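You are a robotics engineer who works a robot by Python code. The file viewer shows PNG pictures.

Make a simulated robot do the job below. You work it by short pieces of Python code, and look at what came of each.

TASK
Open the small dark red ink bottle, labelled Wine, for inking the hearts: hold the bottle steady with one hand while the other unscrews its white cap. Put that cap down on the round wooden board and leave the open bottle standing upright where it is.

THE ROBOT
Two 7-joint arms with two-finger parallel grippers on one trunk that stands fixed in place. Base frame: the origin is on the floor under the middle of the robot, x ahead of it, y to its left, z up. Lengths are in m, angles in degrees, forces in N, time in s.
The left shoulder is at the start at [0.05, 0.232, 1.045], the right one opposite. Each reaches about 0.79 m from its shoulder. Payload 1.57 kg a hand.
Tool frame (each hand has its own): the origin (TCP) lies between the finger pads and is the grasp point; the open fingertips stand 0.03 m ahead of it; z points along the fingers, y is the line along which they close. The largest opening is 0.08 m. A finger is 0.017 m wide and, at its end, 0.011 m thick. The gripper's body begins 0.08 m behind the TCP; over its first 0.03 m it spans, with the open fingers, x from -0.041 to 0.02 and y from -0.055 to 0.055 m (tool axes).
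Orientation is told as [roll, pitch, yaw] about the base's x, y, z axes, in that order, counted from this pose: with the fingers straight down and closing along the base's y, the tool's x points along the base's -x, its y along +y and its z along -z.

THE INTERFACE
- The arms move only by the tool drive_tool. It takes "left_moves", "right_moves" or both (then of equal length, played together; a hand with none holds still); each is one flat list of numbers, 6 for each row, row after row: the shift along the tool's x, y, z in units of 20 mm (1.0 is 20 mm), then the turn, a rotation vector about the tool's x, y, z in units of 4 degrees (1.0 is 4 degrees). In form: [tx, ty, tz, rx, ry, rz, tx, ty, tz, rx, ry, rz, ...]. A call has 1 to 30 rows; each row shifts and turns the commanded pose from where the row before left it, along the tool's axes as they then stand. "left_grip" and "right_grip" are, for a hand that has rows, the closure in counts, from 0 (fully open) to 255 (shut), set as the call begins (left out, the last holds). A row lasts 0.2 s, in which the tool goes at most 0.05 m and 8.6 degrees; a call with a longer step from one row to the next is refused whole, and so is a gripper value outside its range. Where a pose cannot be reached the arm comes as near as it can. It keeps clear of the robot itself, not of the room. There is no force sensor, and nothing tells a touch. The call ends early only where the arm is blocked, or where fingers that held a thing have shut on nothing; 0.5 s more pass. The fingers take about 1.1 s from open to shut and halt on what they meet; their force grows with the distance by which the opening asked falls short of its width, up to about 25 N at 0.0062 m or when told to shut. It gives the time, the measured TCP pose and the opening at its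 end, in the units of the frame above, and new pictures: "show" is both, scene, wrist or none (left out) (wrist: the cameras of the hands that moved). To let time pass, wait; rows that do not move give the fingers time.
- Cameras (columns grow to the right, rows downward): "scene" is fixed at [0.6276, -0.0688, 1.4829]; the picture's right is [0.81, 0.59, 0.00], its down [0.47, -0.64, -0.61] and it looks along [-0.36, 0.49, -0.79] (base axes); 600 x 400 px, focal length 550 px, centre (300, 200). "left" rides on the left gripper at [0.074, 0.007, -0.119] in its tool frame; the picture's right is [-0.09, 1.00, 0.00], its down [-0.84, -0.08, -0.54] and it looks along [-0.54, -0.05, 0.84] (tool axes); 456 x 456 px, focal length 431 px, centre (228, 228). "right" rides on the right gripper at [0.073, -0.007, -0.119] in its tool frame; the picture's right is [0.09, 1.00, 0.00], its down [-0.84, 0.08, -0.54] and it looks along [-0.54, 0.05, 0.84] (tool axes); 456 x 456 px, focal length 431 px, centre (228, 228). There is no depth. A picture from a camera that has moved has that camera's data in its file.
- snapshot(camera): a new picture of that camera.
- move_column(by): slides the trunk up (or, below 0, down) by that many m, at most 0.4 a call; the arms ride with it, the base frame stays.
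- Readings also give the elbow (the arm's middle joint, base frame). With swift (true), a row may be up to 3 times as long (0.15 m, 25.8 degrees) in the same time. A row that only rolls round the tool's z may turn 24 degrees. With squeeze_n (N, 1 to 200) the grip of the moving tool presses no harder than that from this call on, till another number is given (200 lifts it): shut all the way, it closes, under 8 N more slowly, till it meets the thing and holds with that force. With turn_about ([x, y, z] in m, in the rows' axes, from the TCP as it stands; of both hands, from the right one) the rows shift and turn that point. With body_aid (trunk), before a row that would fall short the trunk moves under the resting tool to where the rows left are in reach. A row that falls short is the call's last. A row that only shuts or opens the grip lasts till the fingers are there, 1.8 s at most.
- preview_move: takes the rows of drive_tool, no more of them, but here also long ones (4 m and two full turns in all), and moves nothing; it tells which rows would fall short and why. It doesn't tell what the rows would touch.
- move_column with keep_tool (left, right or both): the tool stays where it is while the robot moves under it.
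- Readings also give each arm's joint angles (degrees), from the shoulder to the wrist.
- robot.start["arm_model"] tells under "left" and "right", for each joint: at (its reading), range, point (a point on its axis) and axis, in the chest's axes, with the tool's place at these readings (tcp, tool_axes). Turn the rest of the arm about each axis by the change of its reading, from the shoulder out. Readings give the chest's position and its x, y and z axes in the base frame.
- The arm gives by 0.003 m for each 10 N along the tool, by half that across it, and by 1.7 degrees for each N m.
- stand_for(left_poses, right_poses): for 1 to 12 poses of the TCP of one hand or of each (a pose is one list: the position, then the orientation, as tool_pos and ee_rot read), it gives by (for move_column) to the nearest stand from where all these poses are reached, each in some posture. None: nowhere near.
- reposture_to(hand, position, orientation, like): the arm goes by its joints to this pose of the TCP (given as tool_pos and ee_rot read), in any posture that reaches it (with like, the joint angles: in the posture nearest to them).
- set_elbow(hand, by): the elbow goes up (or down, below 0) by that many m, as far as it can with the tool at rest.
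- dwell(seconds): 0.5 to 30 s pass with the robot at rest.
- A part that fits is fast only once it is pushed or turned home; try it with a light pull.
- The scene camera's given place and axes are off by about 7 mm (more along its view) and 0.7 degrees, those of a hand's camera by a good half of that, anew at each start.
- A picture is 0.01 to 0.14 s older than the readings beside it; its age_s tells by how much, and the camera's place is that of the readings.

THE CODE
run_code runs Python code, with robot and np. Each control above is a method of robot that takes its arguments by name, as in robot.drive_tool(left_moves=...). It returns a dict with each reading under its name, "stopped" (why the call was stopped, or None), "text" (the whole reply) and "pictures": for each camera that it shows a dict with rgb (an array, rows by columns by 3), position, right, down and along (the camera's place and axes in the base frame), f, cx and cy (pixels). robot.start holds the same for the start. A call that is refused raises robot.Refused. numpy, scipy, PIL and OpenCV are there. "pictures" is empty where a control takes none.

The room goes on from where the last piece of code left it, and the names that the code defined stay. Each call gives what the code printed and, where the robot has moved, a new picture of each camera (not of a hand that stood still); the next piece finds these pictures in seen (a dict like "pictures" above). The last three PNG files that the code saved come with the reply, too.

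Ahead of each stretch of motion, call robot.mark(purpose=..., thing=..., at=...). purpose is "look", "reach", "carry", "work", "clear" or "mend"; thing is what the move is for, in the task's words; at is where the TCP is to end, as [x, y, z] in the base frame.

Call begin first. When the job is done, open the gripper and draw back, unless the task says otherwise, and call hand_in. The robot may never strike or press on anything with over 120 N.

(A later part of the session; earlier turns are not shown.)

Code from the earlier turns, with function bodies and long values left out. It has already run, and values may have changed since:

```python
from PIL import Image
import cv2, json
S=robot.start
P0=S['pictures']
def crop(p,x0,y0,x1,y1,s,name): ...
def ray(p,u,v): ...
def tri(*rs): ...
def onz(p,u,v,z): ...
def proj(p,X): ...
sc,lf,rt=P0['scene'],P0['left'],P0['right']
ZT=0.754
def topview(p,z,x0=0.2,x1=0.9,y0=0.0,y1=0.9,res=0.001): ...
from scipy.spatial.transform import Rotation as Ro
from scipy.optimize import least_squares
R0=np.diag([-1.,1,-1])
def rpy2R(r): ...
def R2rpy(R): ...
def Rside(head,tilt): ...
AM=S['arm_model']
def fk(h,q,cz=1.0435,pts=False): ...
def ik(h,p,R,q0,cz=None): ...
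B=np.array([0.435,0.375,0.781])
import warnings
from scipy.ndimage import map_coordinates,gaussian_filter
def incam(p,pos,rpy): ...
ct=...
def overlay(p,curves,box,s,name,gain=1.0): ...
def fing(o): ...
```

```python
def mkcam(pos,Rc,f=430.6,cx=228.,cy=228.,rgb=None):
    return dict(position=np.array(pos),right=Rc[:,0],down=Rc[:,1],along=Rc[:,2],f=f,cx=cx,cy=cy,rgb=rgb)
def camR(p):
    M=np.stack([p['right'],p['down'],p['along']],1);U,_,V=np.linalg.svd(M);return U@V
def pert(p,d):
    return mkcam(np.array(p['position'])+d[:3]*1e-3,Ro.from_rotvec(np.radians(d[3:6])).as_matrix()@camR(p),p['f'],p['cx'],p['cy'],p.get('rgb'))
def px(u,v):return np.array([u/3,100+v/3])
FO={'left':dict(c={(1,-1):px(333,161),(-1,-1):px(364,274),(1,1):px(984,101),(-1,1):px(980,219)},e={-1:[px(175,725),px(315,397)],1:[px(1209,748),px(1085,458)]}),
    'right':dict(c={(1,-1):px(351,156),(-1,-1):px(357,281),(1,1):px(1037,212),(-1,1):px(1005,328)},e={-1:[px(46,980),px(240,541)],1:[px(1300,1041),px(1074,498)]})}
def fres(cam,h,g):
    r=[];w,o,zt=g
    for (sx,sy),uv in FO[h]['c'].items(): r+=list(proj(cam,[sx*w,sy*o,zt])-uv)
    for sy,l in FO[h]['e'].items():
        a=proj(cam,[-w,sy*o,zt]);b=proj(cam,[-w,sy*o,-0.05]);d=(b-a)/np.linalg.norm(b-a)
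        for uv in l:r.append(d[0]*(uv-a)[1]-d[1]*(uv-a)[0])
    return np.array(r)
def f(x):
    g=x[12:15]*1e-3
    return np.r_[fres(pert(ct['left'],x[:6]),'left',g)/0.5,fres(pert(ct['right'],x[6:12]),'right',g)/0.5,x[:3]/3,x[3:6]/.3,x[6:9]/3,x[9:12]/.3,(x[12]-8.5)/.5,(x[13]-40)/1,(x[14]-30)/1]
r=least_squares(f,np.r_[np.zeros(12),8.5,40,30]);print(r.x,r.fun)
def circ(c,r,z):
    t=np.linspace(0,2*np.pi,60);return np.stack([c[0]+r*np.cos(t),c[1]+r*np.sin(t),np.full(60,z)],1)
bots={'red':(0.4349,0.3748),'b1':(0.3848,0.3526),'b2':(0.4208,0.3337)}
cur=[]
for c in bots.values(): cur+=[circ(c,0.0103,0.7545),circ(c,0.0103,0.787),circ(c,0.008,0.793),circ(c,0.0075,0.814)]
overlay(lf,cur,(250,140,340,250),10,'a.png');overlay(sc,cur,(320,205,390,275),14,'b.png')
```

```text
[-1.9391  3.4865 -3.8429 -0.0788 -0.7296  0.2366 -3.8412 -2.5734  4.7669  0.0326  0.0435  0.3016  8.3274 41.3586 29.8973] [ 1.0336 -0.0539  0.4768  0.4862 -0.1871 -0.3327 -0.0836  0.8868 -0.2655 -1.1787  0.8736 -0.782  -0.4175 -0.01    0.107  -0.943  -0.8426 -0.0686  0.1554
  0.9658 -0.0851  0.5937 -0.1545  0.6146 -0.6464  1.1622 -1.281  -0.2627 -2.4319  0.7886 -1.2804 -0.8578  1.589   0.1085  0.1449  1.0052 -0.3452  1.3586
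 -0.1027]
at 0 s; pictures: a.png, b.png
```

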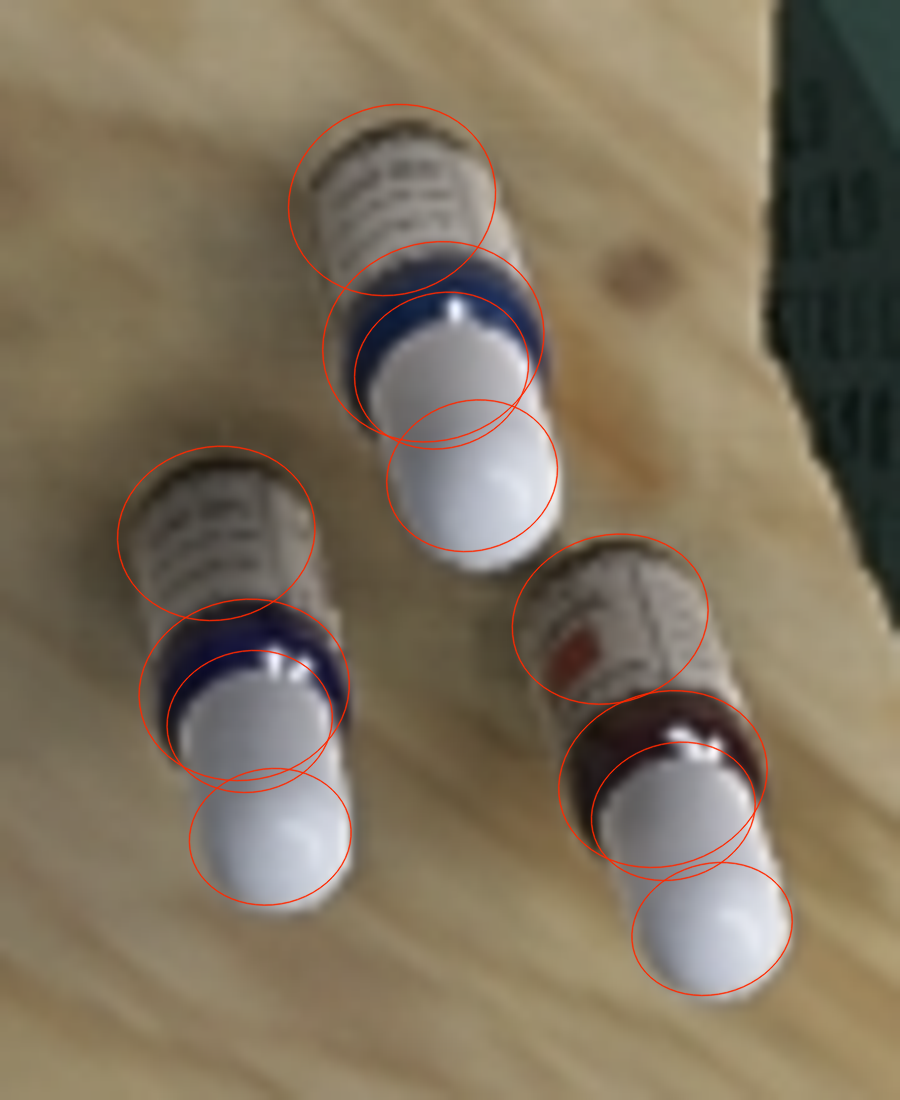

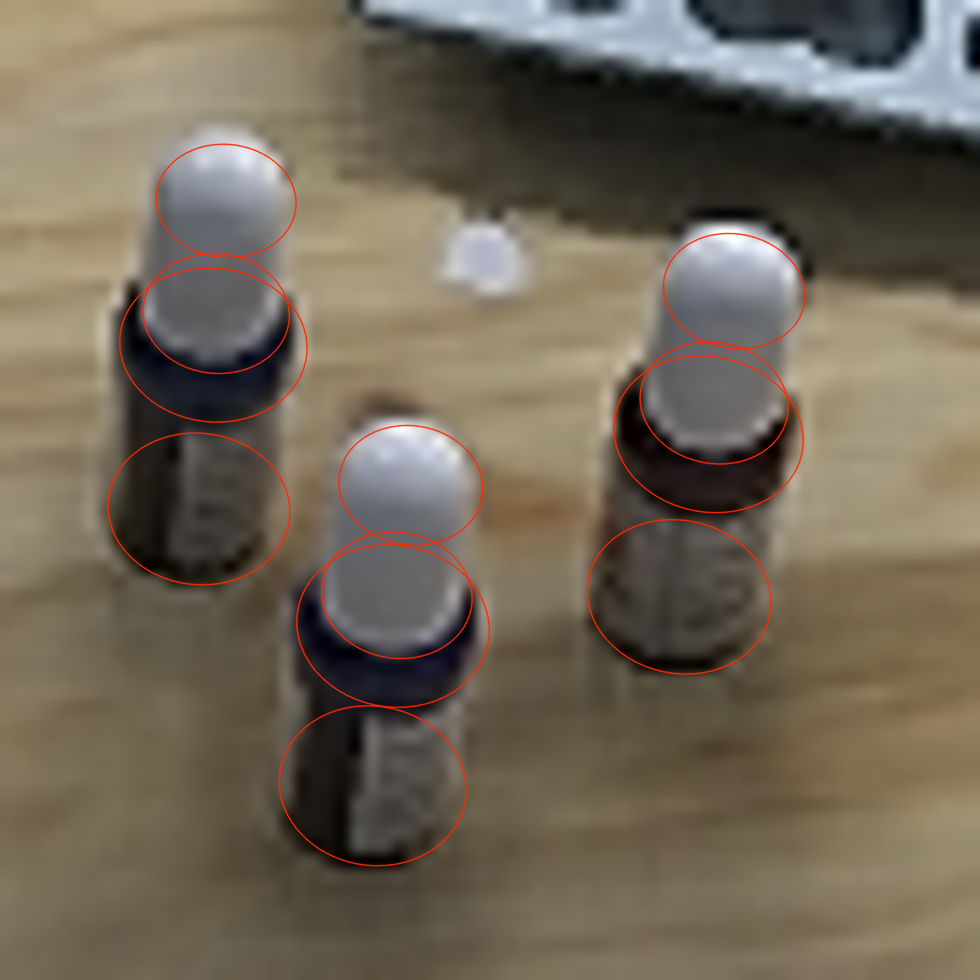

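```python
def minq2(p,R,cz):
    rg=np.array(AM['right']['range']).copy();rg[1,0]=-40;rg[6]=[-200,200]
    def f(x):
        a,b=fk('right',x,cz)
        return np.r_[(a-p)*1000,Ro.from_matrix(b@R.T).as_rotvec()*300,0.02*(x[1]-0)]
    r=least_squares(f,[92,-21,-88,61,-106,30,-155],bounds=(rg[:,0],rg[:,1]));return r.x,np.linalg.norm(r.fun[:6])
B=np.array([0.437,0.378,0.785])
for tilt in (20,23,25):
    for cz in (0.83,0.86,0.89,0.92,0.95,0.98):
        R=Rside(71,tilt);x,e=minq2(B-0.022*R[:,2],R,cz);print(tilt,cz,np.round(x,1),round(e,2))
for cz in (0.86,0.89,0.92):
    for p in ([0.437,0.378,0.835],[0.437,0.378,0.89],[0.58,0.31,0.86]):
        print(cz,p,*[np.round(v,1) for v in ik('left',np.array(p),R0,S['left_joint angles'],cz)])
```

```text
20 0.83 [  96.2  -20.6  -90.    63.4 -115.    24.3 -146.6] 0.0
20 0.86 [  90.8  -20.6  -90.    63.9 -121.7   24.  -145.1] 0.0
20 0.89 [  85.4  -20.6  -90.    63.7 -127.4   23.5 -144.8] 0.0
20 0.92 [  80.   -20.8  -90.    62.6 -132.1   22.5 -145.5] 0.0
20 0.95 [  74.9  -21.1  -90.    60.9 -135.7   21.  -147.1] 0.0
20 0.98 [  69.9  -21.6  -90.    58.2 -138.2   18.9 -149.7] 0.0
23 0.83 [  98.2  -21.8  -90.    61.2 -107.2   26.7 -152.3] 0.0
23 0.86 [  92.8  -21.6  -90.    62.  -114.2   26.4 -150.4] 0.0
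23 0.89 [  87.4  -21.6  -90.    62.  -120.1   25.8 -149.8] 0.0
23 0.92 [  82.1  -21.7  -90.    61.3 -125.1   25.  -150.2] 0.0
23 0.95 [  76.8  -22.   -90.    59.8 -129.    23.7 -151.6] 0.0
23 0.98 [  71.8  -22.5  -90.    57.4 -131.7   21.8 -154. ] 0.0
25 0.83 [  99.5  -22.6  -90.    59.5 -102.4   28.5 -155.8] 0.0
25 0.86 [  94.2  -22.4  -90.    60.5 -109.5   28.  -153.8] 0.0
25 0.89 [  88.8  -22.4  -90.    60.7 -115.6   27.5 -152.9] 0.0
25 0.92 [  83.4  -22.5  -90.    60.2 -120.7   26.7 -153.1] 0.0
25 0.95 [  78.1  -22.7  -90.    58.8 -124.8   25.5 -154.3] 0.0
25 0.98 [  73.1  -23.2  -90.    56.6 -127.8   23.8 -156.5] 0.0
0.86 [0.437, 0.378, 0.835] [ -27.7  131.6   32.    85.4  -53.9   90.2 -163.1] 0.0
0.86 [0.437, 0.378, 0.89] [ -26.1  135.6   34.4   77.1  -50.8   97.8 -166.1] 0.0
0.86 [0.58, 0.31, 0.86] [ -66.   147.    85.3   49.   -80.3  106.5 -163.2] 28.1
0.89 [0.437, 0.378, 0.835] [ -29.2  129.8   30.7   88.9  -55.8   86.1 -161.7] 0.0
0.89 [0.437, 0.378, 0.89] [ -26.8  133.3   33.1   81.9  -52.4   93.7 -164.4] 0.0
0.89 [0.58, 0.31, 0.86] [ -66.   147.    78.3   50.   -75.8  101.9 -163.3] 20.5
0.92 [0.437, 0.378, 0.835] [ -31.2  128.4   29.5   91.8  -57.8   82.  -160.5] 0.0
0.92 [0.437, 0.378, 0.89] [ -27.9  131.3   31.8   86.   -54.2   89.5 -162.9] 0.0
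0.92 [0.58, 0.31, 0.86] [ -66.   147.    71.5   51.5  -71.4   96.9 -163.3] 15.2
at 0 s; pictures: none, as the robot has not moved
```

```python
LOG=[dict(r=S,p=P0)]
def rec(r,cams=('scene','left','right')):
    p={}
    for c in cams: p[c]=robot.snapshot(camera=c)['pictures'][c]
    LOG.append(dict(r=r,p=p));print(len(LOG)-1,r['text']);return p
robot.mark(purpose='reach',thing='dark red ink bottle',at=[0.408,0.049,0.849])
r=robot.move_column(by=-0.14)
p=rec(r)
for h in('left','right'):
    c=incam(p[h],np.array(r[h+'_tool_pos']),r[h+'_ee_rot']);print(h,p[h]['position'],{k:c[k] for k in('position','right','down','along')})
```

```text
1 clock: 2.3
left_tool_pos: [0.2793, 0.3023, 0.8945]
left_ee_rot: [-0.1, -0.1, 0.0]
left_opening: 0.0798
left_joint angles: [1.2, 119.0, 30.3, 123.2, -48.6, 96.9, -136.5]
left_elbow: [0.0651, 0.484, 1.0563]
right_tool_pos: [0.4082, 0.0507, 0.8502]
right_ee_rot: [0.0, 0.1, 0.0]
right_opening: 0.0799
right_joint angles: [107.1, 1.1, -81.5, 76.2, -75.1, 102.2, -102.1]
right_elbow: [0.3352, -0.2166, 0.9943]
trunk travel left (down, up): [-0.073, 0.369]
chest position: [0.0001, 0.0006, 0.9048]
chest axes: [[1.0, 0.0, 0.0], [0.0, 1.0, 0.0], [0.0, 0.0, 1.0]]
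left [0.2046 0.3084 1.013 ] {'position': array([ 0.0745,  0.0059, -0.1186]), 'right': array([-0.0912,  0.9958, -0.0028]), 'down': array([-0.8367, -0.0781, -0.5419]), 'along': array([-0.5398, -0.047 ,  0.8404])}
right [0.3327 0.0427 0.9687] {'position': array([ 0.0757, -0.008 , -0.1184]), 'right': array([ 0.0932,  0.9957, -0.0015]), 'down': array([-0.8362,  0.0773, -0.5431]), 'along': array([-0.5406,  0.0519,  0.8397])}
at 2 s; pictures: scene, right, left
```

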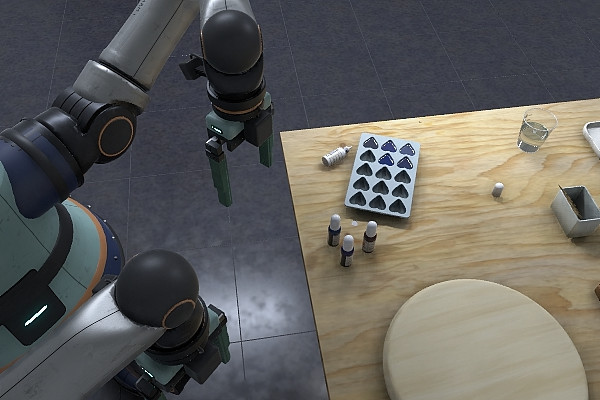

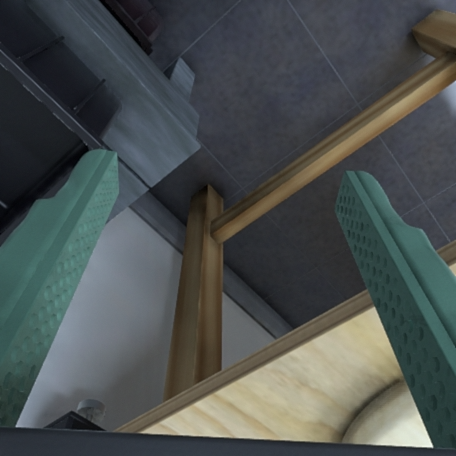

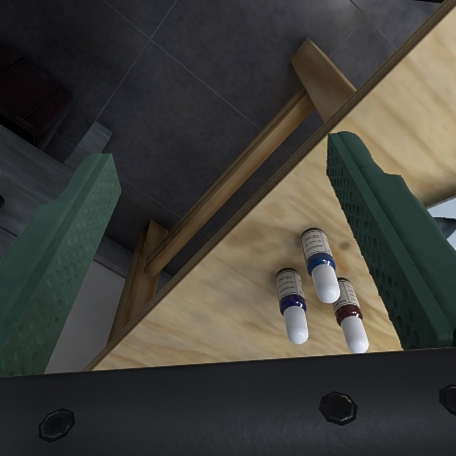

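```python
overlay(p['left'],[],(260,215,385,365),8,'a.png',1.2)
TL=np.array([0.2788,0.3022,0.8938])
def box(T,R,lo,hi):
    cs=[]
    for ax in range(3):
        o=[i for i in range(3) if i!=ax]
        for a in(lo[o[0]],hi[o[0]]):
            for b in(lo[o[1]],hi[o[1]]):
                s=np.zeros((2,3));s[:,o[0]]=a;s[:,o[1]]=b;s[:,ax]=[lo[ax],hi[ax]];cs.append(T+s@R.T)
    return cs
Rc=camR(ct['left'])
overlay(p['scene'],box(TL+R0@[0.074,0.007,-0.119],R0@Rc,(-.015,-.015,-.03),(.015,.015,0))+[TL+np.array(c)@R0.T for c in fing(0.0827)],(160,0,290,220),6,'b.png',1.8)
overlay(p['scene'],[],(370,265,600,400),5,'c.png',1.0)
```

```text
at 2 s; pictures: a.png, b.png, c.png
```

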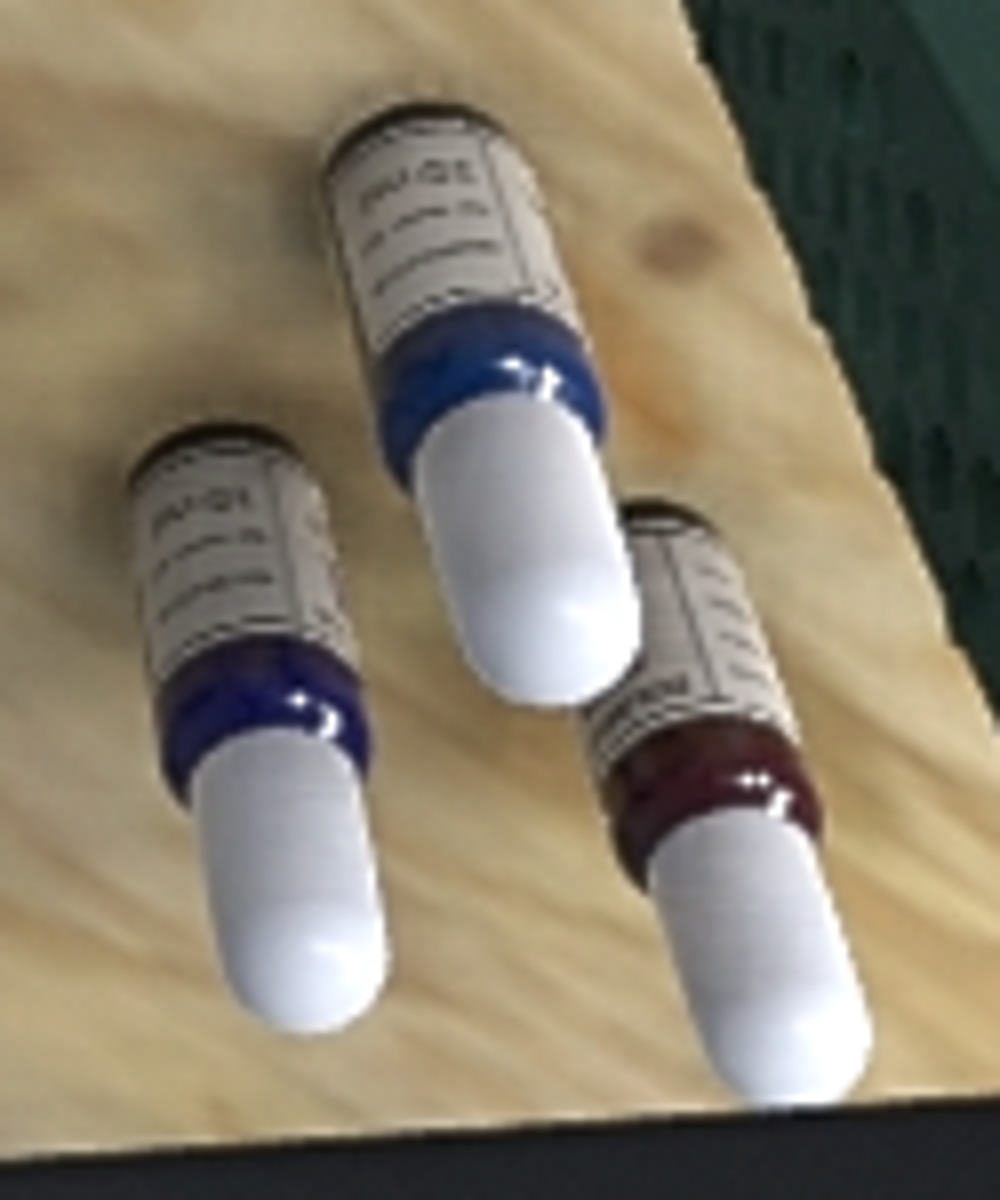

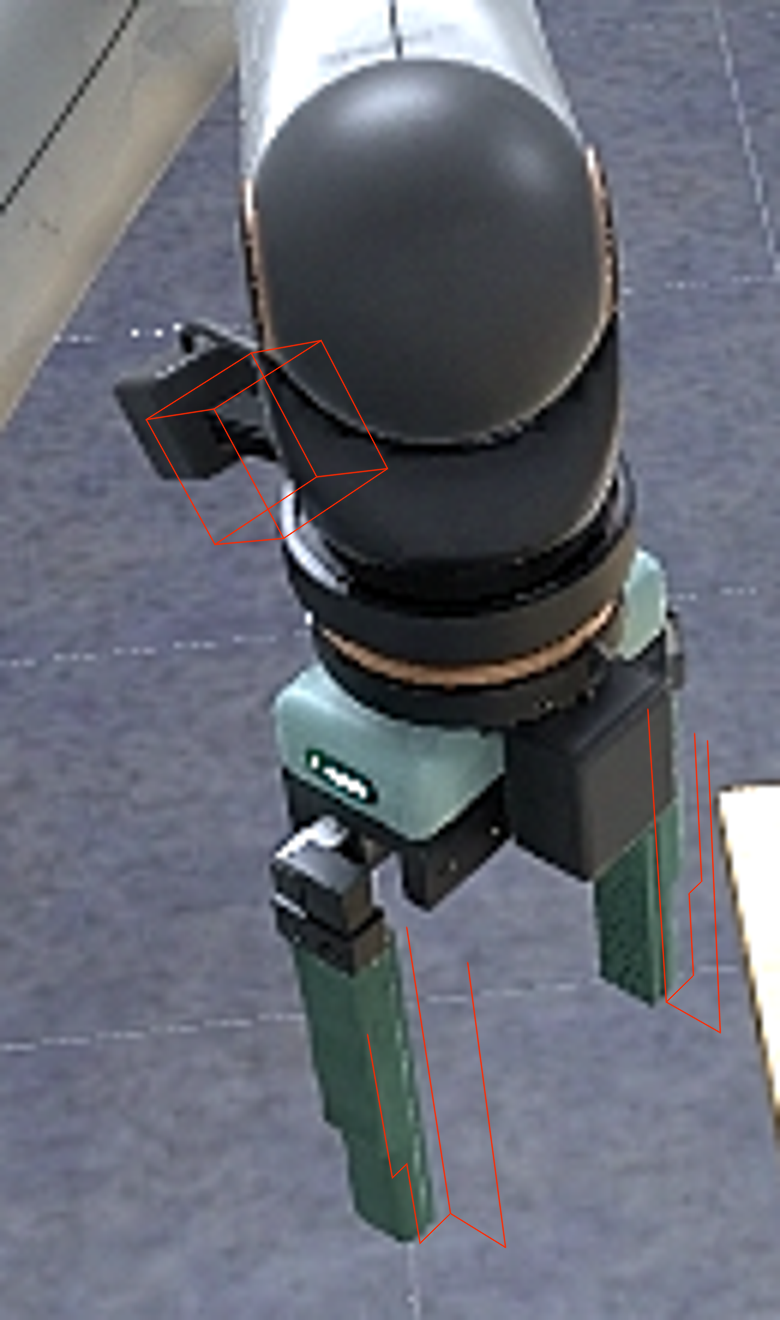

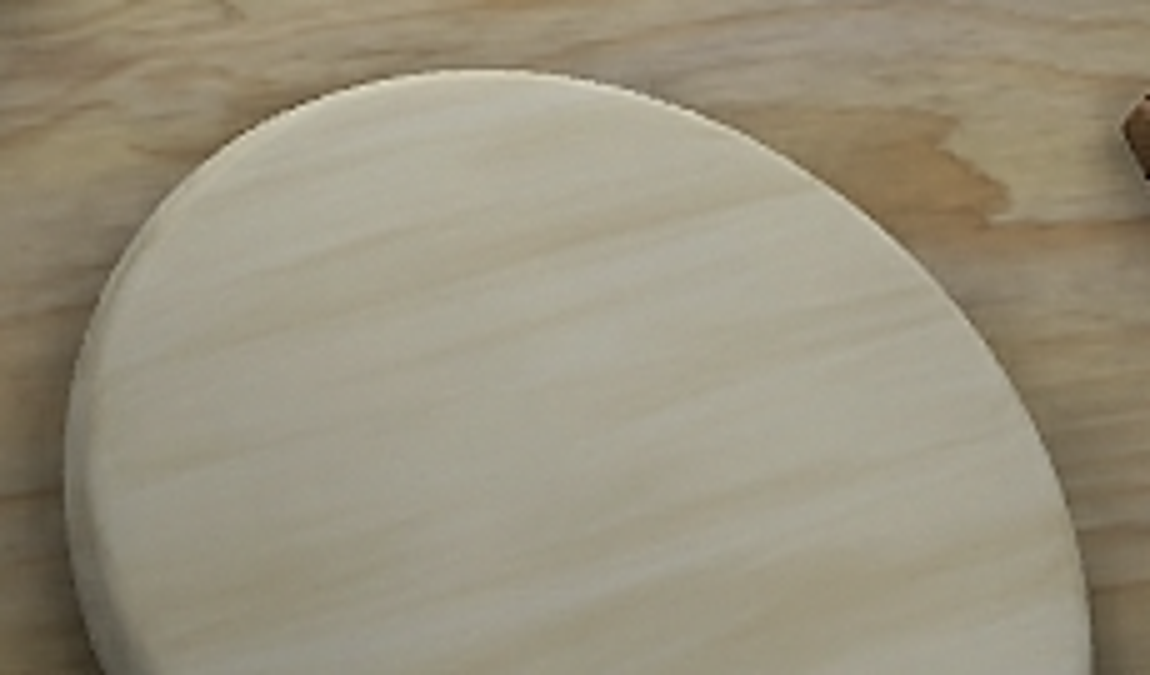

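```python
from scipy.optimize._numdiff import approx_derivative
# parameter store (mm, deg): name -> [value, prior, sigma]
PR={}
def addp(n,v,s,pr=None):
    v=np.atleast_1d(np.array(v,float));PR[n]=[v,v.copy() if pr is None else np.array(pr,float),np.ones(len(v))*s]
addp('scene',np.zeros(6),np.array([7,7,10,.6,.6,.6]))
addp('left',[-1.9,3.5,-3.8,-.08,-.73,.24],np.array([3.5]*3+[.4]*3),np.zeros(6))
addp('right',[-1,-.6,5,0,0,.3],np.array([3.5]*3+[.4]*3),np.zeros(6))
addp('fg',[8.4,41.3,30],np.array([.3,.7,.7]))
addp('zt',754,30)
for n,c in bots.items(): addp(n,np.array(c)*1000,50)
# body r, cap base r, dome r, cap base h, dome centre h, label top h, shoulder h
addp('sh',[9.8,8,7.5,41,60.5,30,36],np.array([2,2,2,5,5,5,.01]))
CT={'left':mkcam([0.074,0.0062,-0.1193],camR(ct['left'])),'right':mkcam([0.0745,-0.0068,-0.1188],camR(ct['right']))}
POSE={}
def addpose(i,h):
    r=LOG[i]['r'];pos=np.array(r[h+'_tool_pos']);R=rpy2R(r[h+'_ee_rot'])
    POSE[i,h]=(pos,R);addp(('T',i,h),np.zeros(6),np.array([.7]*3+[.08]*3))
for i in(0,1):
    for h in('left','right'):addpose(i,h)
def V0(): return {k:v[0] for k,v in PR.items()}
def tpose(V,i,h):
    pos,R=POSE[i,h];d=V['T',i,h];return pos+d[:3]*1e-3,Ro.from_rotvec(np.radians(d[3:])).as_matrix()@R
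def getcam(V,i,c):
    if c=='scene': q=pert(sc,V['scene'])
    else:
        k=pert(CT[c],V[c]);pos,R=tpose(V,i,c);q=mkcam(pos+R@k['position'],R@camR(k))
    q['rgb']=LOG[i]['p'][c]['rgb'];return q
SF=[(1,'left',(1,1),(260,162.5)),(1,'left',(-1,1),(268.7,167.7)),(1,'left',(-1,-1),(232.7,203.7)),(0,'left',(1,1),(255.3,90)),(0,'left',(-1,1),(264.9,95)),(0,'left',(-1,-1),(222.1,132.9))]
PT=[(0,'scene','red',(372.2,225.7)),(0,'scene','b1',(335.8,218.8)),(0,'scene','b2',(348.7,239.8)),(0,'left','red',(321.7,232.8)),(0,'left','b1',(298.7,189.4)),(0,'left','b2',(277.9,224.1)),
    (1,'left','b1',(260+549/8,215+615/8)),(1,'left','b2',(260+304/8,215+948/8)),(1,'left','red',(260+790/8,215+1040/8))]
PTS=1.5
TM={};ED={};EXTRA=[]
def outline(V,cam,n):
    rb,rc,rd,hc,hd,hl,hs=V['sh']*1e-3;c=np.r_[V[n],V['zt']]*1e-3;o=cam['position'];out={}
    a0=np.arctan2(o[1]-c[1],o[0]-c[0]);D=np.hypot(*(o-c)[:2])
    def ring(r,h,a): return c+np.stack([r*np.cos(a),r*np.sin(a),h+0*a],-1)
    t=np.linspace(0,1,8)
    for s in(1,-1):
        out['body',s]=ring(rb,0.003+t*(hs-0.004),a0+s*np.arccos(rb/D)+0*t)
        u=0.3+0.7*t;out['cap',s]=ring(rc+(rd-rc)*u,hc+(hd-hc)*u,a0+s*np.arccos(rc/D)+0*t)
    a=a0+np.linspace(-.9,.9,8)
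    out['capb']=ring(rc,hc,a);out['lab']=ring(rb,hl,a);out['base']=ring(rb-0.0004,0.0004,a)
    dc=c+[0,0,hd];v=dc-o;L=np.linalg.norm(v);v/=L;e1=np.cross(v,[0,0,1.]);e1/=np.linalg.norm(e1);e2=np.cross(e1,v)
    a=np.linspace(0.15,np.pi-0.15,14)[:,None];out['dome']=dc-v*rd*rd/L+rd*(e1*np.cos(a)+e2*np.sin(a))
    return out
def edges(i,c,n,rng=2.0,skip=(),thr=6):
    V=V0();cam=getcam(V,i,c);im=gaussian_filter(np.asarray(cam['rgb'],float),(0.5,0.5,0));E={}
    for k,X in outline(V,cam,n).items():
        if k in skip or k[0] in skip: continue
        uv=proj(cam,X);tg=np.gradient(uv,axis=0);tg/=np.linalg.norm(tg,axis=1)[:,None];nr=tg[:,::-1]*[1,-1]
        s=np.arange(-rng,rng+.01,0.1);q=uv[:,None]+nr[:,None]*s[None,:,None]
        smp=lambda q:np.stack([map_coordinates(im[...,ch],[q[...,1]-.5,q[...,0]-.5],order=3,mode='nearest') for ch in range(3)],-1)
        g=np.linalg.norm(smp(q+nr[:,None]*.5)-smp(q-nr[:,None]*.5),axis=-1);j=g.argmax(1)
        ok=(j>0)&(j<len(s)-1)&(g.max(1)>thr)&(uv.min(1)>2)&(uv[:,0]<im.shape[1]-2)&(uv[:,1]<im.shape[0]-2)
        E[k]=(ok,q[np.arange(len(j)),j],nr)
    ED[i,c,n]=E
def onzv(p,uv,z):
    d=p['along']+np.outer((uv[:,0]-p['cx'])/p['f'],p['right'])+np.outer((uv[:,1]-p['cy'])/p['f'],p['down'])
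    return p['position']+d*((z-p['position'][2])/d[:,2])[:,None]
def resid(V,parts=False):
    C={}
    def cam(i,c):
        if (i,c) not in C:C[i,c]=getcam(V,i,c)
        return C[i,c]
    g=V['fg']*1e-3;o={}
    for h in('left','right'):o['f'+h]=fres(pert(CT[h],V[h]),h,g)/0.4
    o['sf']=np.concatenate([(proj(cam(i,'scene'),tpose(V,i,h)[0]+tpose(V,i,h)[1]@[s[0]*g[0],s[1]*(g[1]-0.04+LOG[i]['r'][h+'_opening']/2),g[2]])-uv)/0.5 for i,h,s,uv in SF])
    o['pt']=np.concatenate([(proj(cam(i,c),np.r_[V[n],V['zt']+V['sh'][4]]*1e-3)-uv)/PTS for i,c,n,uv in PT])
    for (a,b),(ua,ub) in TM.items(): o['tm',a,b]=((onzv(cam(*a),ua,V['zt'][0]*1e-3)-onzv(cam(*b),ub,V['zt'][0]*1e-3))[:,:2]/0.0008).ravel()
    for (i,c,n),E in ED.items():
        O=outline(V,cam(i,c),n);o['ed',i,c,n]=np.concatenate([(((proj(cam(i,c),O[k])-q)*nr).sum(1))[ok]/0.7 for k,(ok,q,nr) in E.items()])
    for j,fn in enumerate(EXTRA): o['x',j]=fn(V,cam)
    if parts:return o
    r=np.concatenate(list(o.values()));r=np.sign(r)*np.sqrt(4*np.log1p(r*r/4)) if ROB else r
    return np.r_[r,np.concatenate([(V[k]-PR[k][1])/PR[k][2] for k in PR])]
def solve(show=True):
    ks=list(PR);ix=np.cumsum([0]+[len(PR[k][0]) for k in ks]);un=lambda x:{k:x[ix[j]:ix[j+1]] for j,k in enumerate(ks)}
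    r=least_squares(lambda x:resid(un(x)),np.concatenate([PR[k][0] for k in ks]),max_nfev=12,ftol=1e-4)
    sd=un(np.sqrt(np.diag(np.linalg.inv(r.jac.T@r.jac))))
    for k,v in un(r.x).items():
        PR[k][0]=v.copy()
        if show and k[0]!='T':print(k,np.round(v,2),'+-',np.round(sd[k],2))
    if show:print({k:(len(v),round(float(np.sqrt(np.mean(v**2))),2)) for k,v in resid(V0(),True).items()})
ROB=False;solve();ROB=True
for it in range(2):
    for i,c in((0,'scene'),(0,'left'),(1,'left')):
        for n in bots: edges(i,c,n,2.5 if it==0 else 1.5,skip=(('body',-1),('body',1),'base','dome') if (i,n)==(1,'red') else ())
    solve(it==1)
def showfit(i,c,box,s,name,gain=1.2,extra=()):
    V=V0();cam=getcam(V,i,c);overlay(cam,[x for n in bots for x in outline(V,cam,n).values()]+list(extra),box,s,name,gain)
showfit(1,'left',(260,215,385,365),8,'a.png');showfit(0,'scene',(320,205,390,275),12,'b.png')
```

```text
scene [ 1.99  5.06 -9.72  0.3  -0.66 -0.4 ] +- [4.53 4.28 4.38 0.28 0.32 0.3 ]
left [-2.42  3.22 -4.89 -0.05 -0.88  0.29] +- [0.64 0.32 1.32 0.08 0.13 0.12]
right [-2.28 -0.63  5.13  0.04  0.03  0.33] +- [0.6  0.27 1.26 0.06 0.11 0.12]
fg [ 8.32 41.43 29.94] +- [0.08 0.32 0.68]
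zt [752.19] +- [5.22]
red [449.72 380.05] +- [1.79 1.22]
b1 [398.76 357.87] +- [1.49 1.07]
b2 [434.77 338.02] +- [1.69 1.08]
sh [ 9.8   8.    7.5  41.   60.45 30.   36.  ] +- [2.   2.   2.   5.   4.93 5.   0.01]
{'fleft': (12, 0.69), 'fright': (12, 0.67), 'sf': (12, 0.44), 'pt': (18, 0.27)}
scene [  6.43   3.76 -11.02   0.36  -0.29  -0.35] +- [3.64 3.52 3.71 0.21 0.2  0.21]
left [-3.    3.38 -3.79  0.01 -0.88  0.35] +- [0.56 0.29 1.17 0.07 0.12 0.12]
right [-2.8  -0.62  6.01  0.03  0.04  0.31] +- [0.53 0.28 1.15 0.06 0.12 0.13]
fg [ 8.26 41.14 29.86] +- [0.08 0.28 0.68]
zt [750.38] +- [1.62]
red [449.08 379.12] +- [1.19 0.83]
b1 [398.84 357.16] +- [0.94 0.71]
b2 [434.84 337.5 ] +- [1.11 0.71]
sh [ 9.18  7.63  7.18 42.32 61.15 31.56 36.  ] +- [0.09 0.15 0.09 0.43 0.5  0.32 0.01]
{'fleft': (12, 0.75), 'fright': (12, 0.68), 'sf': (12, 0.66), 'pt': (18, 0.35), ('ed', 0, 'scene', 'red'): (70, 0.37), ('ed', 0, 'scene', 'b1'): (68, 0.57), ('ed', 0, 'scene', 'b2'): (69, 0.88), ('ed', 0, 'left', 'red'): (65, 0.69), ('ed', 0, 'left', 'b1'): (68, 0.63), ('ed', 0, 'left', 'b2'): (63, 0.63), ('ed', 1, 'left', 'red'): (32, 0.31), ('ed', 1, 'left', 'b1'): (69, 0.63), ('ed', 1, 'left', 'b2'): (65, 0.52)}
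at 2 s; pictures: a.png, b.png
```

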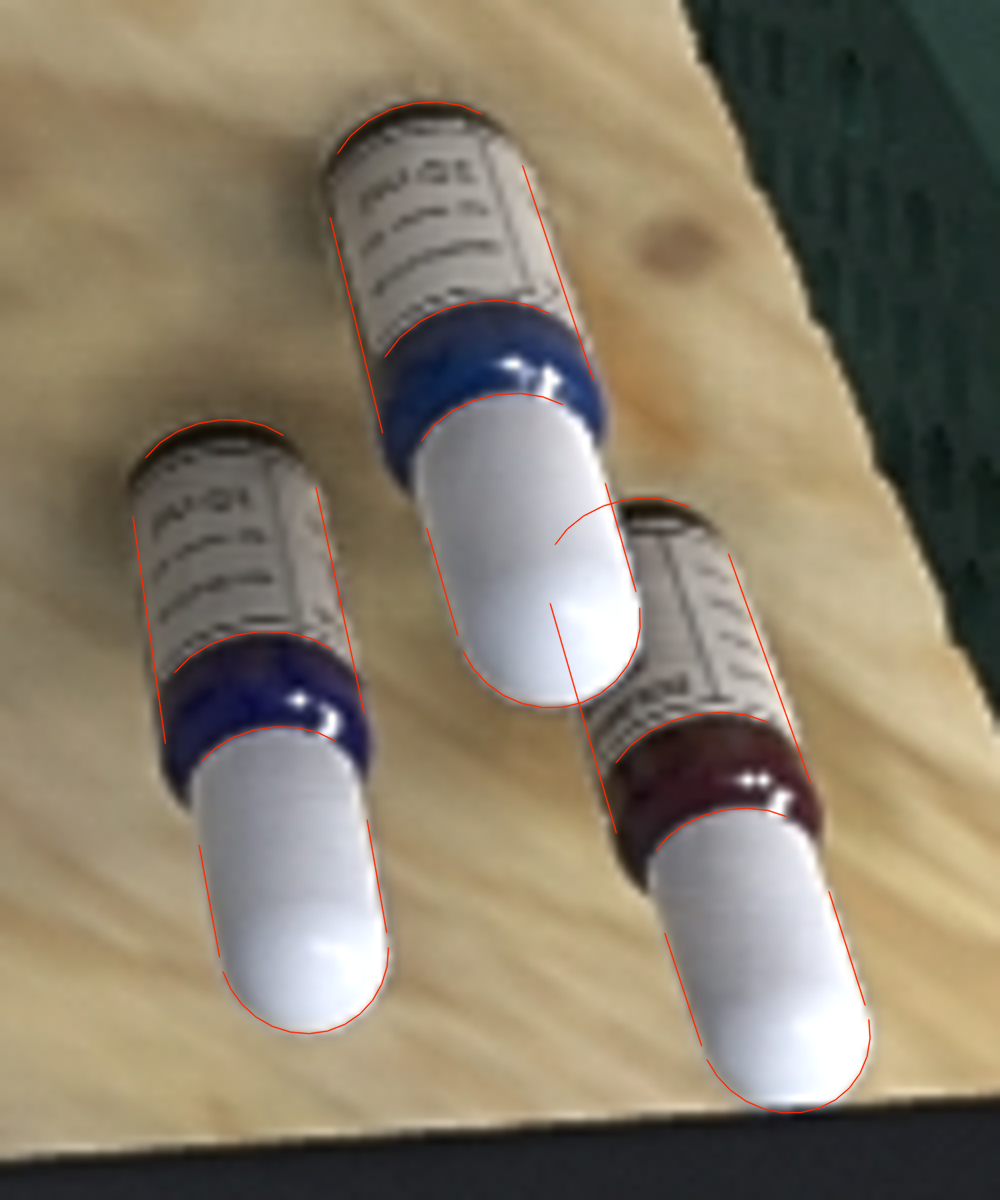

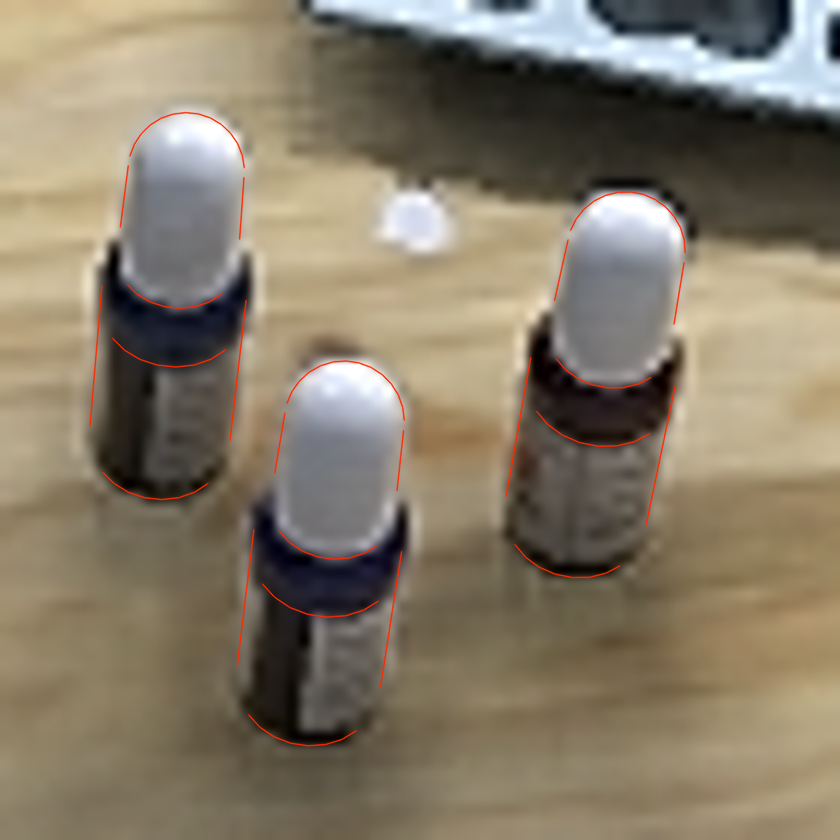

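```python
from scipy.spatial.transform import Slerp
def rows(start,poses):
    p,R=start;o=[]
    for q,Q in poses:
        o+=list(R.T@(q-p)/0.02)+list(np.degrees(Ro.from_matrix(R.T@Q).as_rotvec())/4);p,R=q,Q
    return [float(round(v,5)) for v in o]
def seg(a,b,n,ease=True,arc=(0,0,0)):
    s=np.arange(1,n+1)/n
    if ease:s=0.5*s+0.5*(3*s*s-2*s**3)
    sl=Slerp([0,1],Ro.from_matrix([a[1],b[1]]))
    return [(a[0]+(b[0]-a[0])*t+np.array(arc)*4*t*(1-t),sl(min(t,1)).as_matrix()) for t in s]
V=V0();CUR={h:tpose(V,1,h) for h in('left','right')}
RB=V['red']*1e-3
for tilt in(18,20,22,24):
    R=Rside(71,tilt);g=np.r_[RB,0.782]-0.022*R[:,2]
    print(tilt,minq2(g,R,0.905))
    pre=(g-0.07*np.array([np.cos(np.radians(71)),np.sin(np.radians(71)),0])+[0,0,0.04],R)
    ps=seg(CUR['right'],pre,16)+seg(pre,(g,R),6)
    print(robot.preview_move(right_moves=rows(CUR['right'],ps))['text'])
a=(np.r_[RB,0.88],R0);b=(np.r_[RB,0.832],R0)
for tgt in([0.57,0.32,0.83],[0.58,0.32,0.83],[0.59,0.31,0.83]):
    ps=seg(CUR['left'],a,8)+seg(a,b,3)+seg(b,a,3)+seg(a,(np.array(tgt),rpy2R([0,0,20])),8)
    print(tgt,robot.preview_move(left_moves=rows(CUR['left'],ps))['text'])
# board silhouette, far (top) edge in the scene picture
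cs=getcam(V,1,'scene')
bp=np.array([(110,275),(170,195),(260,122),(360,83),(480,69),(620,88),(750,140),(870,220),(970,320),(1045,440),(1082,555),(1092,660)])/5+[370,265]
def fitc(P):
    A=np.c_[2*P[:,:2],np.ones(len(P))];x=np.linalg.lstsq(A,(P[:,:2]**2).sum(1),rcond=None)[0];return x[:2],np.sqrt(x[2]+x[:2]@x[:2])
for z in(0.76,0.77,0.78):print(z,fitc(onzv(cs,bp,z)))
c,rr=fitc(onzv(cs,bp,0.768))
cu=[circ(c,rr,0.768),circ(c,rr,0.7505)]
overlay(getcam(V,0,'left'),cu,(140,260,370,380),5,'a.png');overlay(getcam(V,0,'right'),cu,(296,220,456,430),5,'b.png');overlay(cs,cu,(370,265,600,400),5,'c.png')
```

```text
18 (array([  81.1074,  -20.947 ,  -90.0075,   60.2628, -129.4865,   19.4742, -147.5423]), np.float64(0.0020977833896007824))
every row is in reach
20 (array([  82.4402,  -21.5325,  -90.0077,   59.4642, -124.4444,   21.2321, -151.1377]), np.float64(0.002190888035556717))
every row is in reach
22 (array([  83.7593,  -22.201 ,  -90.0083,   58.4812, -119.7826,   23.0217, -154.3922]), np.float64(0.0023028979276218226))
every row is in reach
24 (array([  85.0586,  -22.956 ,  -90.0064,   57.3067, -115.425 ,   24.846 , -157.3967]), np.float64(0.0024369547808321293))
every row is in reach
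[0.57, 0.32, 0.83] left hand would fall short: row 22 (row 22: joint 1, 2 at its end (1 is at the shoulder); short by 0.005 m and 1.0 degrees; another posture of the arm reaches the last pose; with body_aid the robot looks for a place from which the rows are in reach)
[0.58, 0.32, 0.83] left hand would fall short: row 22 (row 22: joint 1, 2 at its end (1 is at the shoulder); short by 0.016 m and 2.0 degrees; another posture of the arm reaches the last pose; with body_aid the robot looks for a place from which the rows are in reach)
[0.59, 0.31, 0.83] left hand would fall short: row 21, 22 (row 21: joint 1, 2 at its end (1 is at the shoulder); short by 0.015 m and 2.0 degrees; another posture of the arm reaches the last pose; with body_aid the robot looks for a place from which the rows are in reach)
0.76 (array([0.6749, 0.306 ]), np.float64(0.1332900728789861))
0.77 (array([0.6743, 0.3008]), np.float64(0.13141769581538967))
0.78 (array([0.6737, 0.2956]), np.float64(0.12954531875178849))
at 2 s; pictures: scene, a.png, b.png, c.png
```

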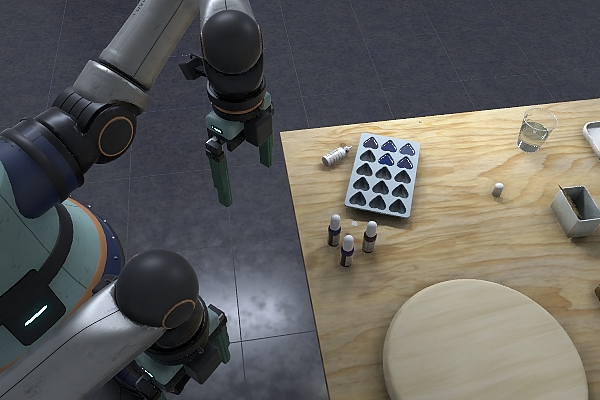

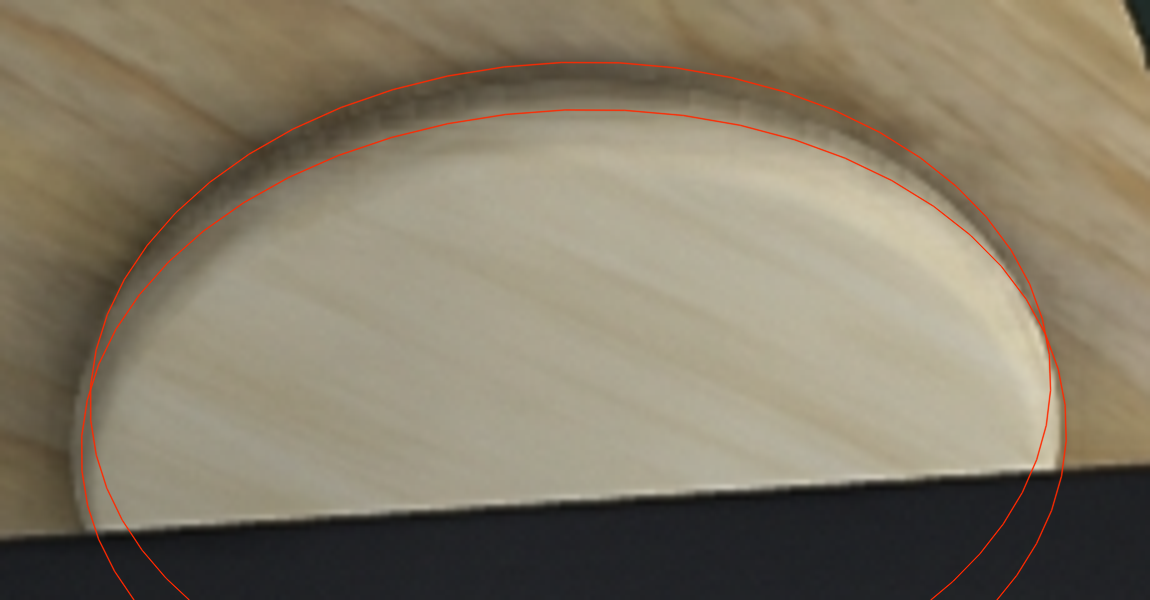

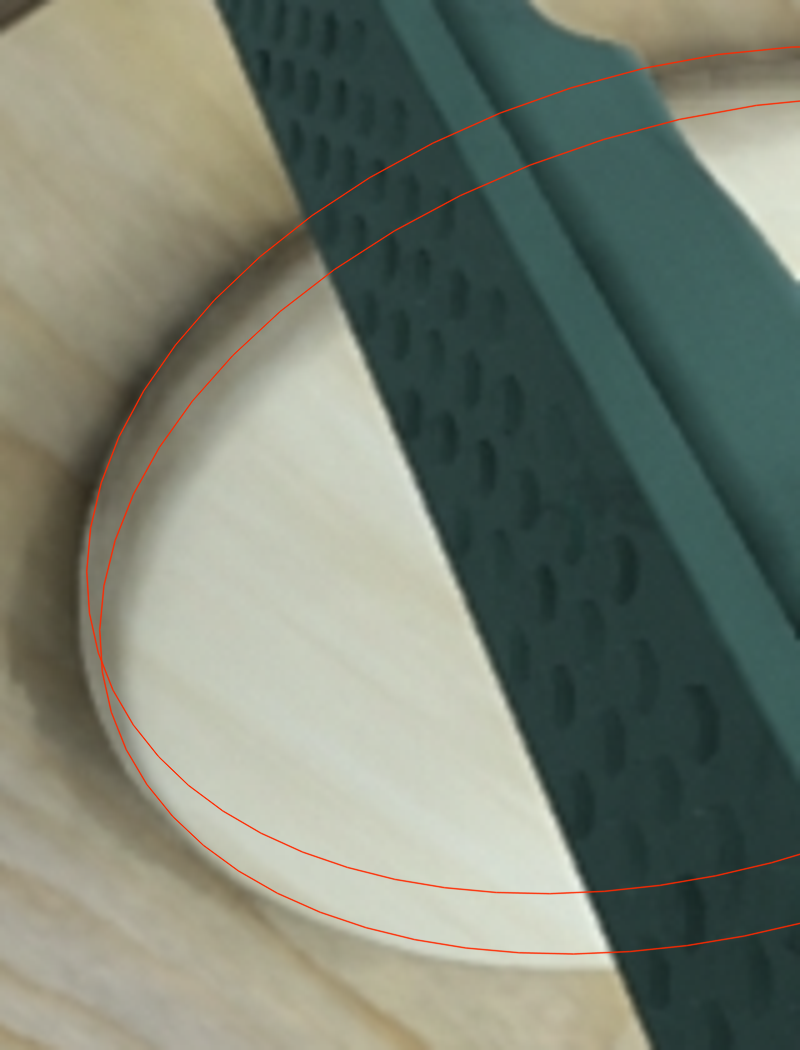

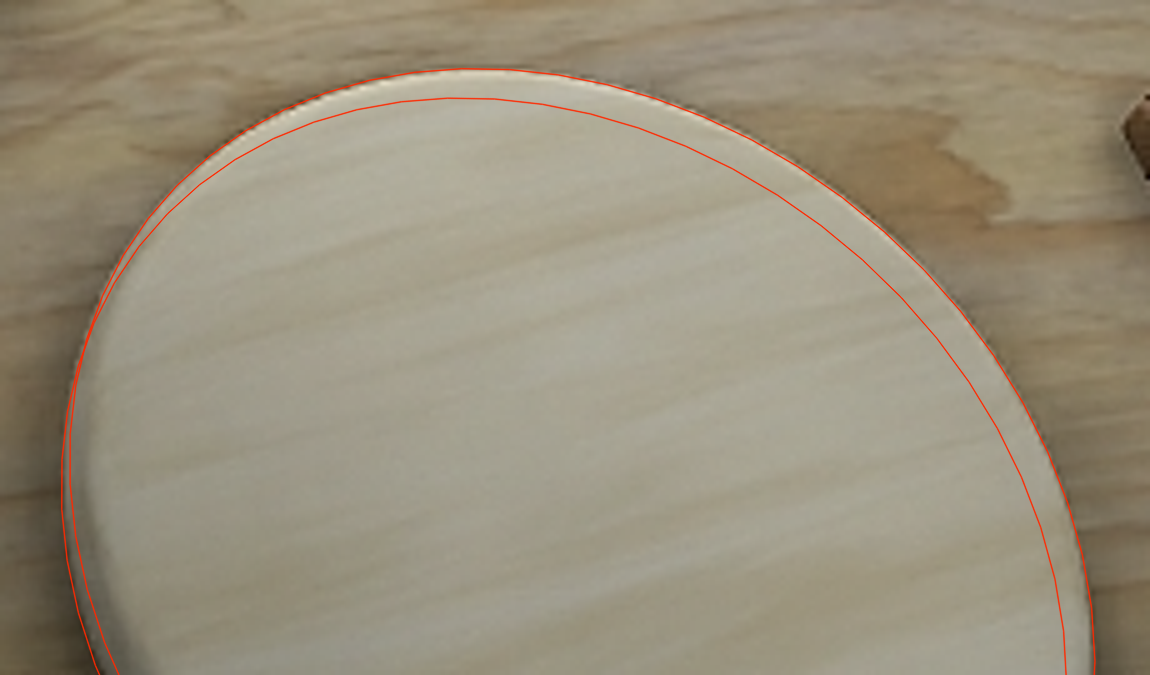

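```python
q0=np.array(LOG[1]['r']['left_joint angles'])
def ikq(h,p,R,q0,cz,j,val):
    rg=np.array(AM[h]['range']).copy();rg[6]=[-300,300]
    def f(x):
        a,b=fk(h,x,cz);return np.r_[(a-p)*1000,Ro.from_matrix(b@R.T).as_rotvec()*300,0.1*(x[j]-val)]
    r=least_squares(f,q0,bounds=(rg[:,0],rg[:,1]));return r.x,np.linalg.norm(r.fun[:6])
for tgt in([0.449,0.379,0.885],[0.42,0.365,0.895]):
  for q1 in(105,115,125,140):
    q,e=ikq('left',np.array(tgt),R0,[q1,55,-110,85,-70,105,-160],0.905,0,q1)
    path=[fk('left',q0+(q-q0)*t,0.905,True) for t in np.linspace(0,1,9)]
    print(np.round(q,1),round(e,2),'elbow',path[-1][2][3]);print(np.array([a+0.03*b[:,2] for a,b,_ in path]).T.round(3))
for tgt in([0.59,0.30,0.82],[0.60,0.30,0.82],[0.59,0.30,0.85]):
    print(tgt,ikq('left',np.array(tgt),R0,[110,25,-110,45,-70,105,-160],0.905,0,110))
```

```text
[ 112.3   58.2  -85.3   81.3  -81.3  115.  -154.5] 0.03 elbow [0.2085 0.472  0.9718]
[[0.278 0.292 0.305 0.322 0.345 0.373 0.402 0.428 0.449]
 [0.302 0.345 0.377 0.394 0.397 0.389 0.379 0.373 0.379]
 [0.864 0.869 0.861 0.844 0.827 0.815 0.813 0.826 0.855]]
[ 115.    58.3  -89.3   81.3  -79.7  113.5 -154.7] 0.0 elbow [0.2055 0.4721 0.9779]
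[[0.278 0.292 0.305 0.322 0.346 0.374 0.402 0.428 0.449]
 [0.302 0.345 0.376 0.392 0.393 0.385 0.374 0.37  0.379]
 [0.864 0.869 0.86  0.843 0.825 0.813 0.812 0.825 0.855]]
[ 125.    57.7 -104.2   81.3  -73.9  108.2 -156.1] 0.0 elbow [0.1952 0.4705 1.0009]
[[0.278 0.291 0.304 0.324 0.349 0.378 0.406 0.431 0.449]
 [0.302 0.343 0.371 0.382 0.378 0.365 0.355 0.357 0.379]
 [0.864 0.867 0.856 0.837 0.819 0.808 0.808 0.822 0.855]]
[ 140.    53.5 -127.9   81.3  -63.7   99.1 -159.7] 0.0 elbow [0.1801 0.4594 1.0412]
[[0.278 0.29  0.305 0.328 0.356 0.384 0.411 0.434 0.449]
 [0.302 0.339 0.359 0.358 0.343 0.323 0.315 0.331 0.379]
 [0.864 0.863 0.847 0.827 0.809 0.799 0.799 0.814 0.855]]
[ 118.    61.2  -89.5   89.1  -76.   115.  -148.9] 0.06 elbow [0.1904 0.4806 0.9801]
[[0.278 0.287 0.296 0.31  0.33  0.355 0.38  0.402 0.42 ]
 [0.302 0.342 0.37  0.383 0.382 0.373 0.362 0.358 0.365]
 [0.864 0.868 0.86  0.846 0.831 0.823 0.824 0.837 0.865]]
[ 118.1   61.2  -89.6   89.1  -76.   115.  -148.9] 0.01 elbow [0.1904 0.4806 0.9802]
[[0.278 0.287 0.296 0.31  0.33  0.355 0.38  0.402 0.42 ]
 [0.302 0.342 0.37  0.383 0.382 0.373 0.362 0.358 0.365]
 [0.864 0.868 0.86  0.846 0.831 0.823 0.824 0.837 0.865]]
[ 125.    61.   -99.2   89.1  -72.9  111.7 -149.9] 0.0 elbow [0.1829 0.48   0.9944]
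[[0.278 0.287 0.296 0.311 0.332 0.357 0.382 0.404 0.42 ]
 [0.302 0.341 0.367 0.377 0.374 0.362 0.352 0.35  0.365]
 [0.864 0.867 0.858 0.843 0.828 0.82  0.822 0.836 0.865]]
[ 140.    58.2 -120.6   89.1  -65.7  103.9 -153. ] 0.0 elbow [0.1668 0.4733 1.0287]
[[0.278 0.286 0.297 0.315 0.339 0.364 0.387 0.408 0.42 ]
 [0.302 0.339 0.359 0.361 0.348 0.331 0.321 0.331 0.365]
 [0.864 0.864 0.852 0.835 0.821 0.814 0.816 0.831 0.865]]
[0.59, 0.3, 0.82] (array([ 110.    ,   25.4347, -111.0678,   39.8991,  -69.2495,   96.2213, -167.7365]), np.float64(2.7443344553636923e-13))
[0.6, 0.3, 0.82] (array([ 110.    ,   20.9848, -117.3423,   32.0259,  -63.5555,   95.7232, -172.1266]), np.float64(9.973336727394752e-13))
[0.59, 0.3, 0.85] (array([ 110.    ,   23.1759, -103.9222,   34.0259,  -74.8822,  101.9666, -169.8004]), np.float64(4.1005525371118667e-13))
at 2 s; pictures: none, as the robot has not moved
```

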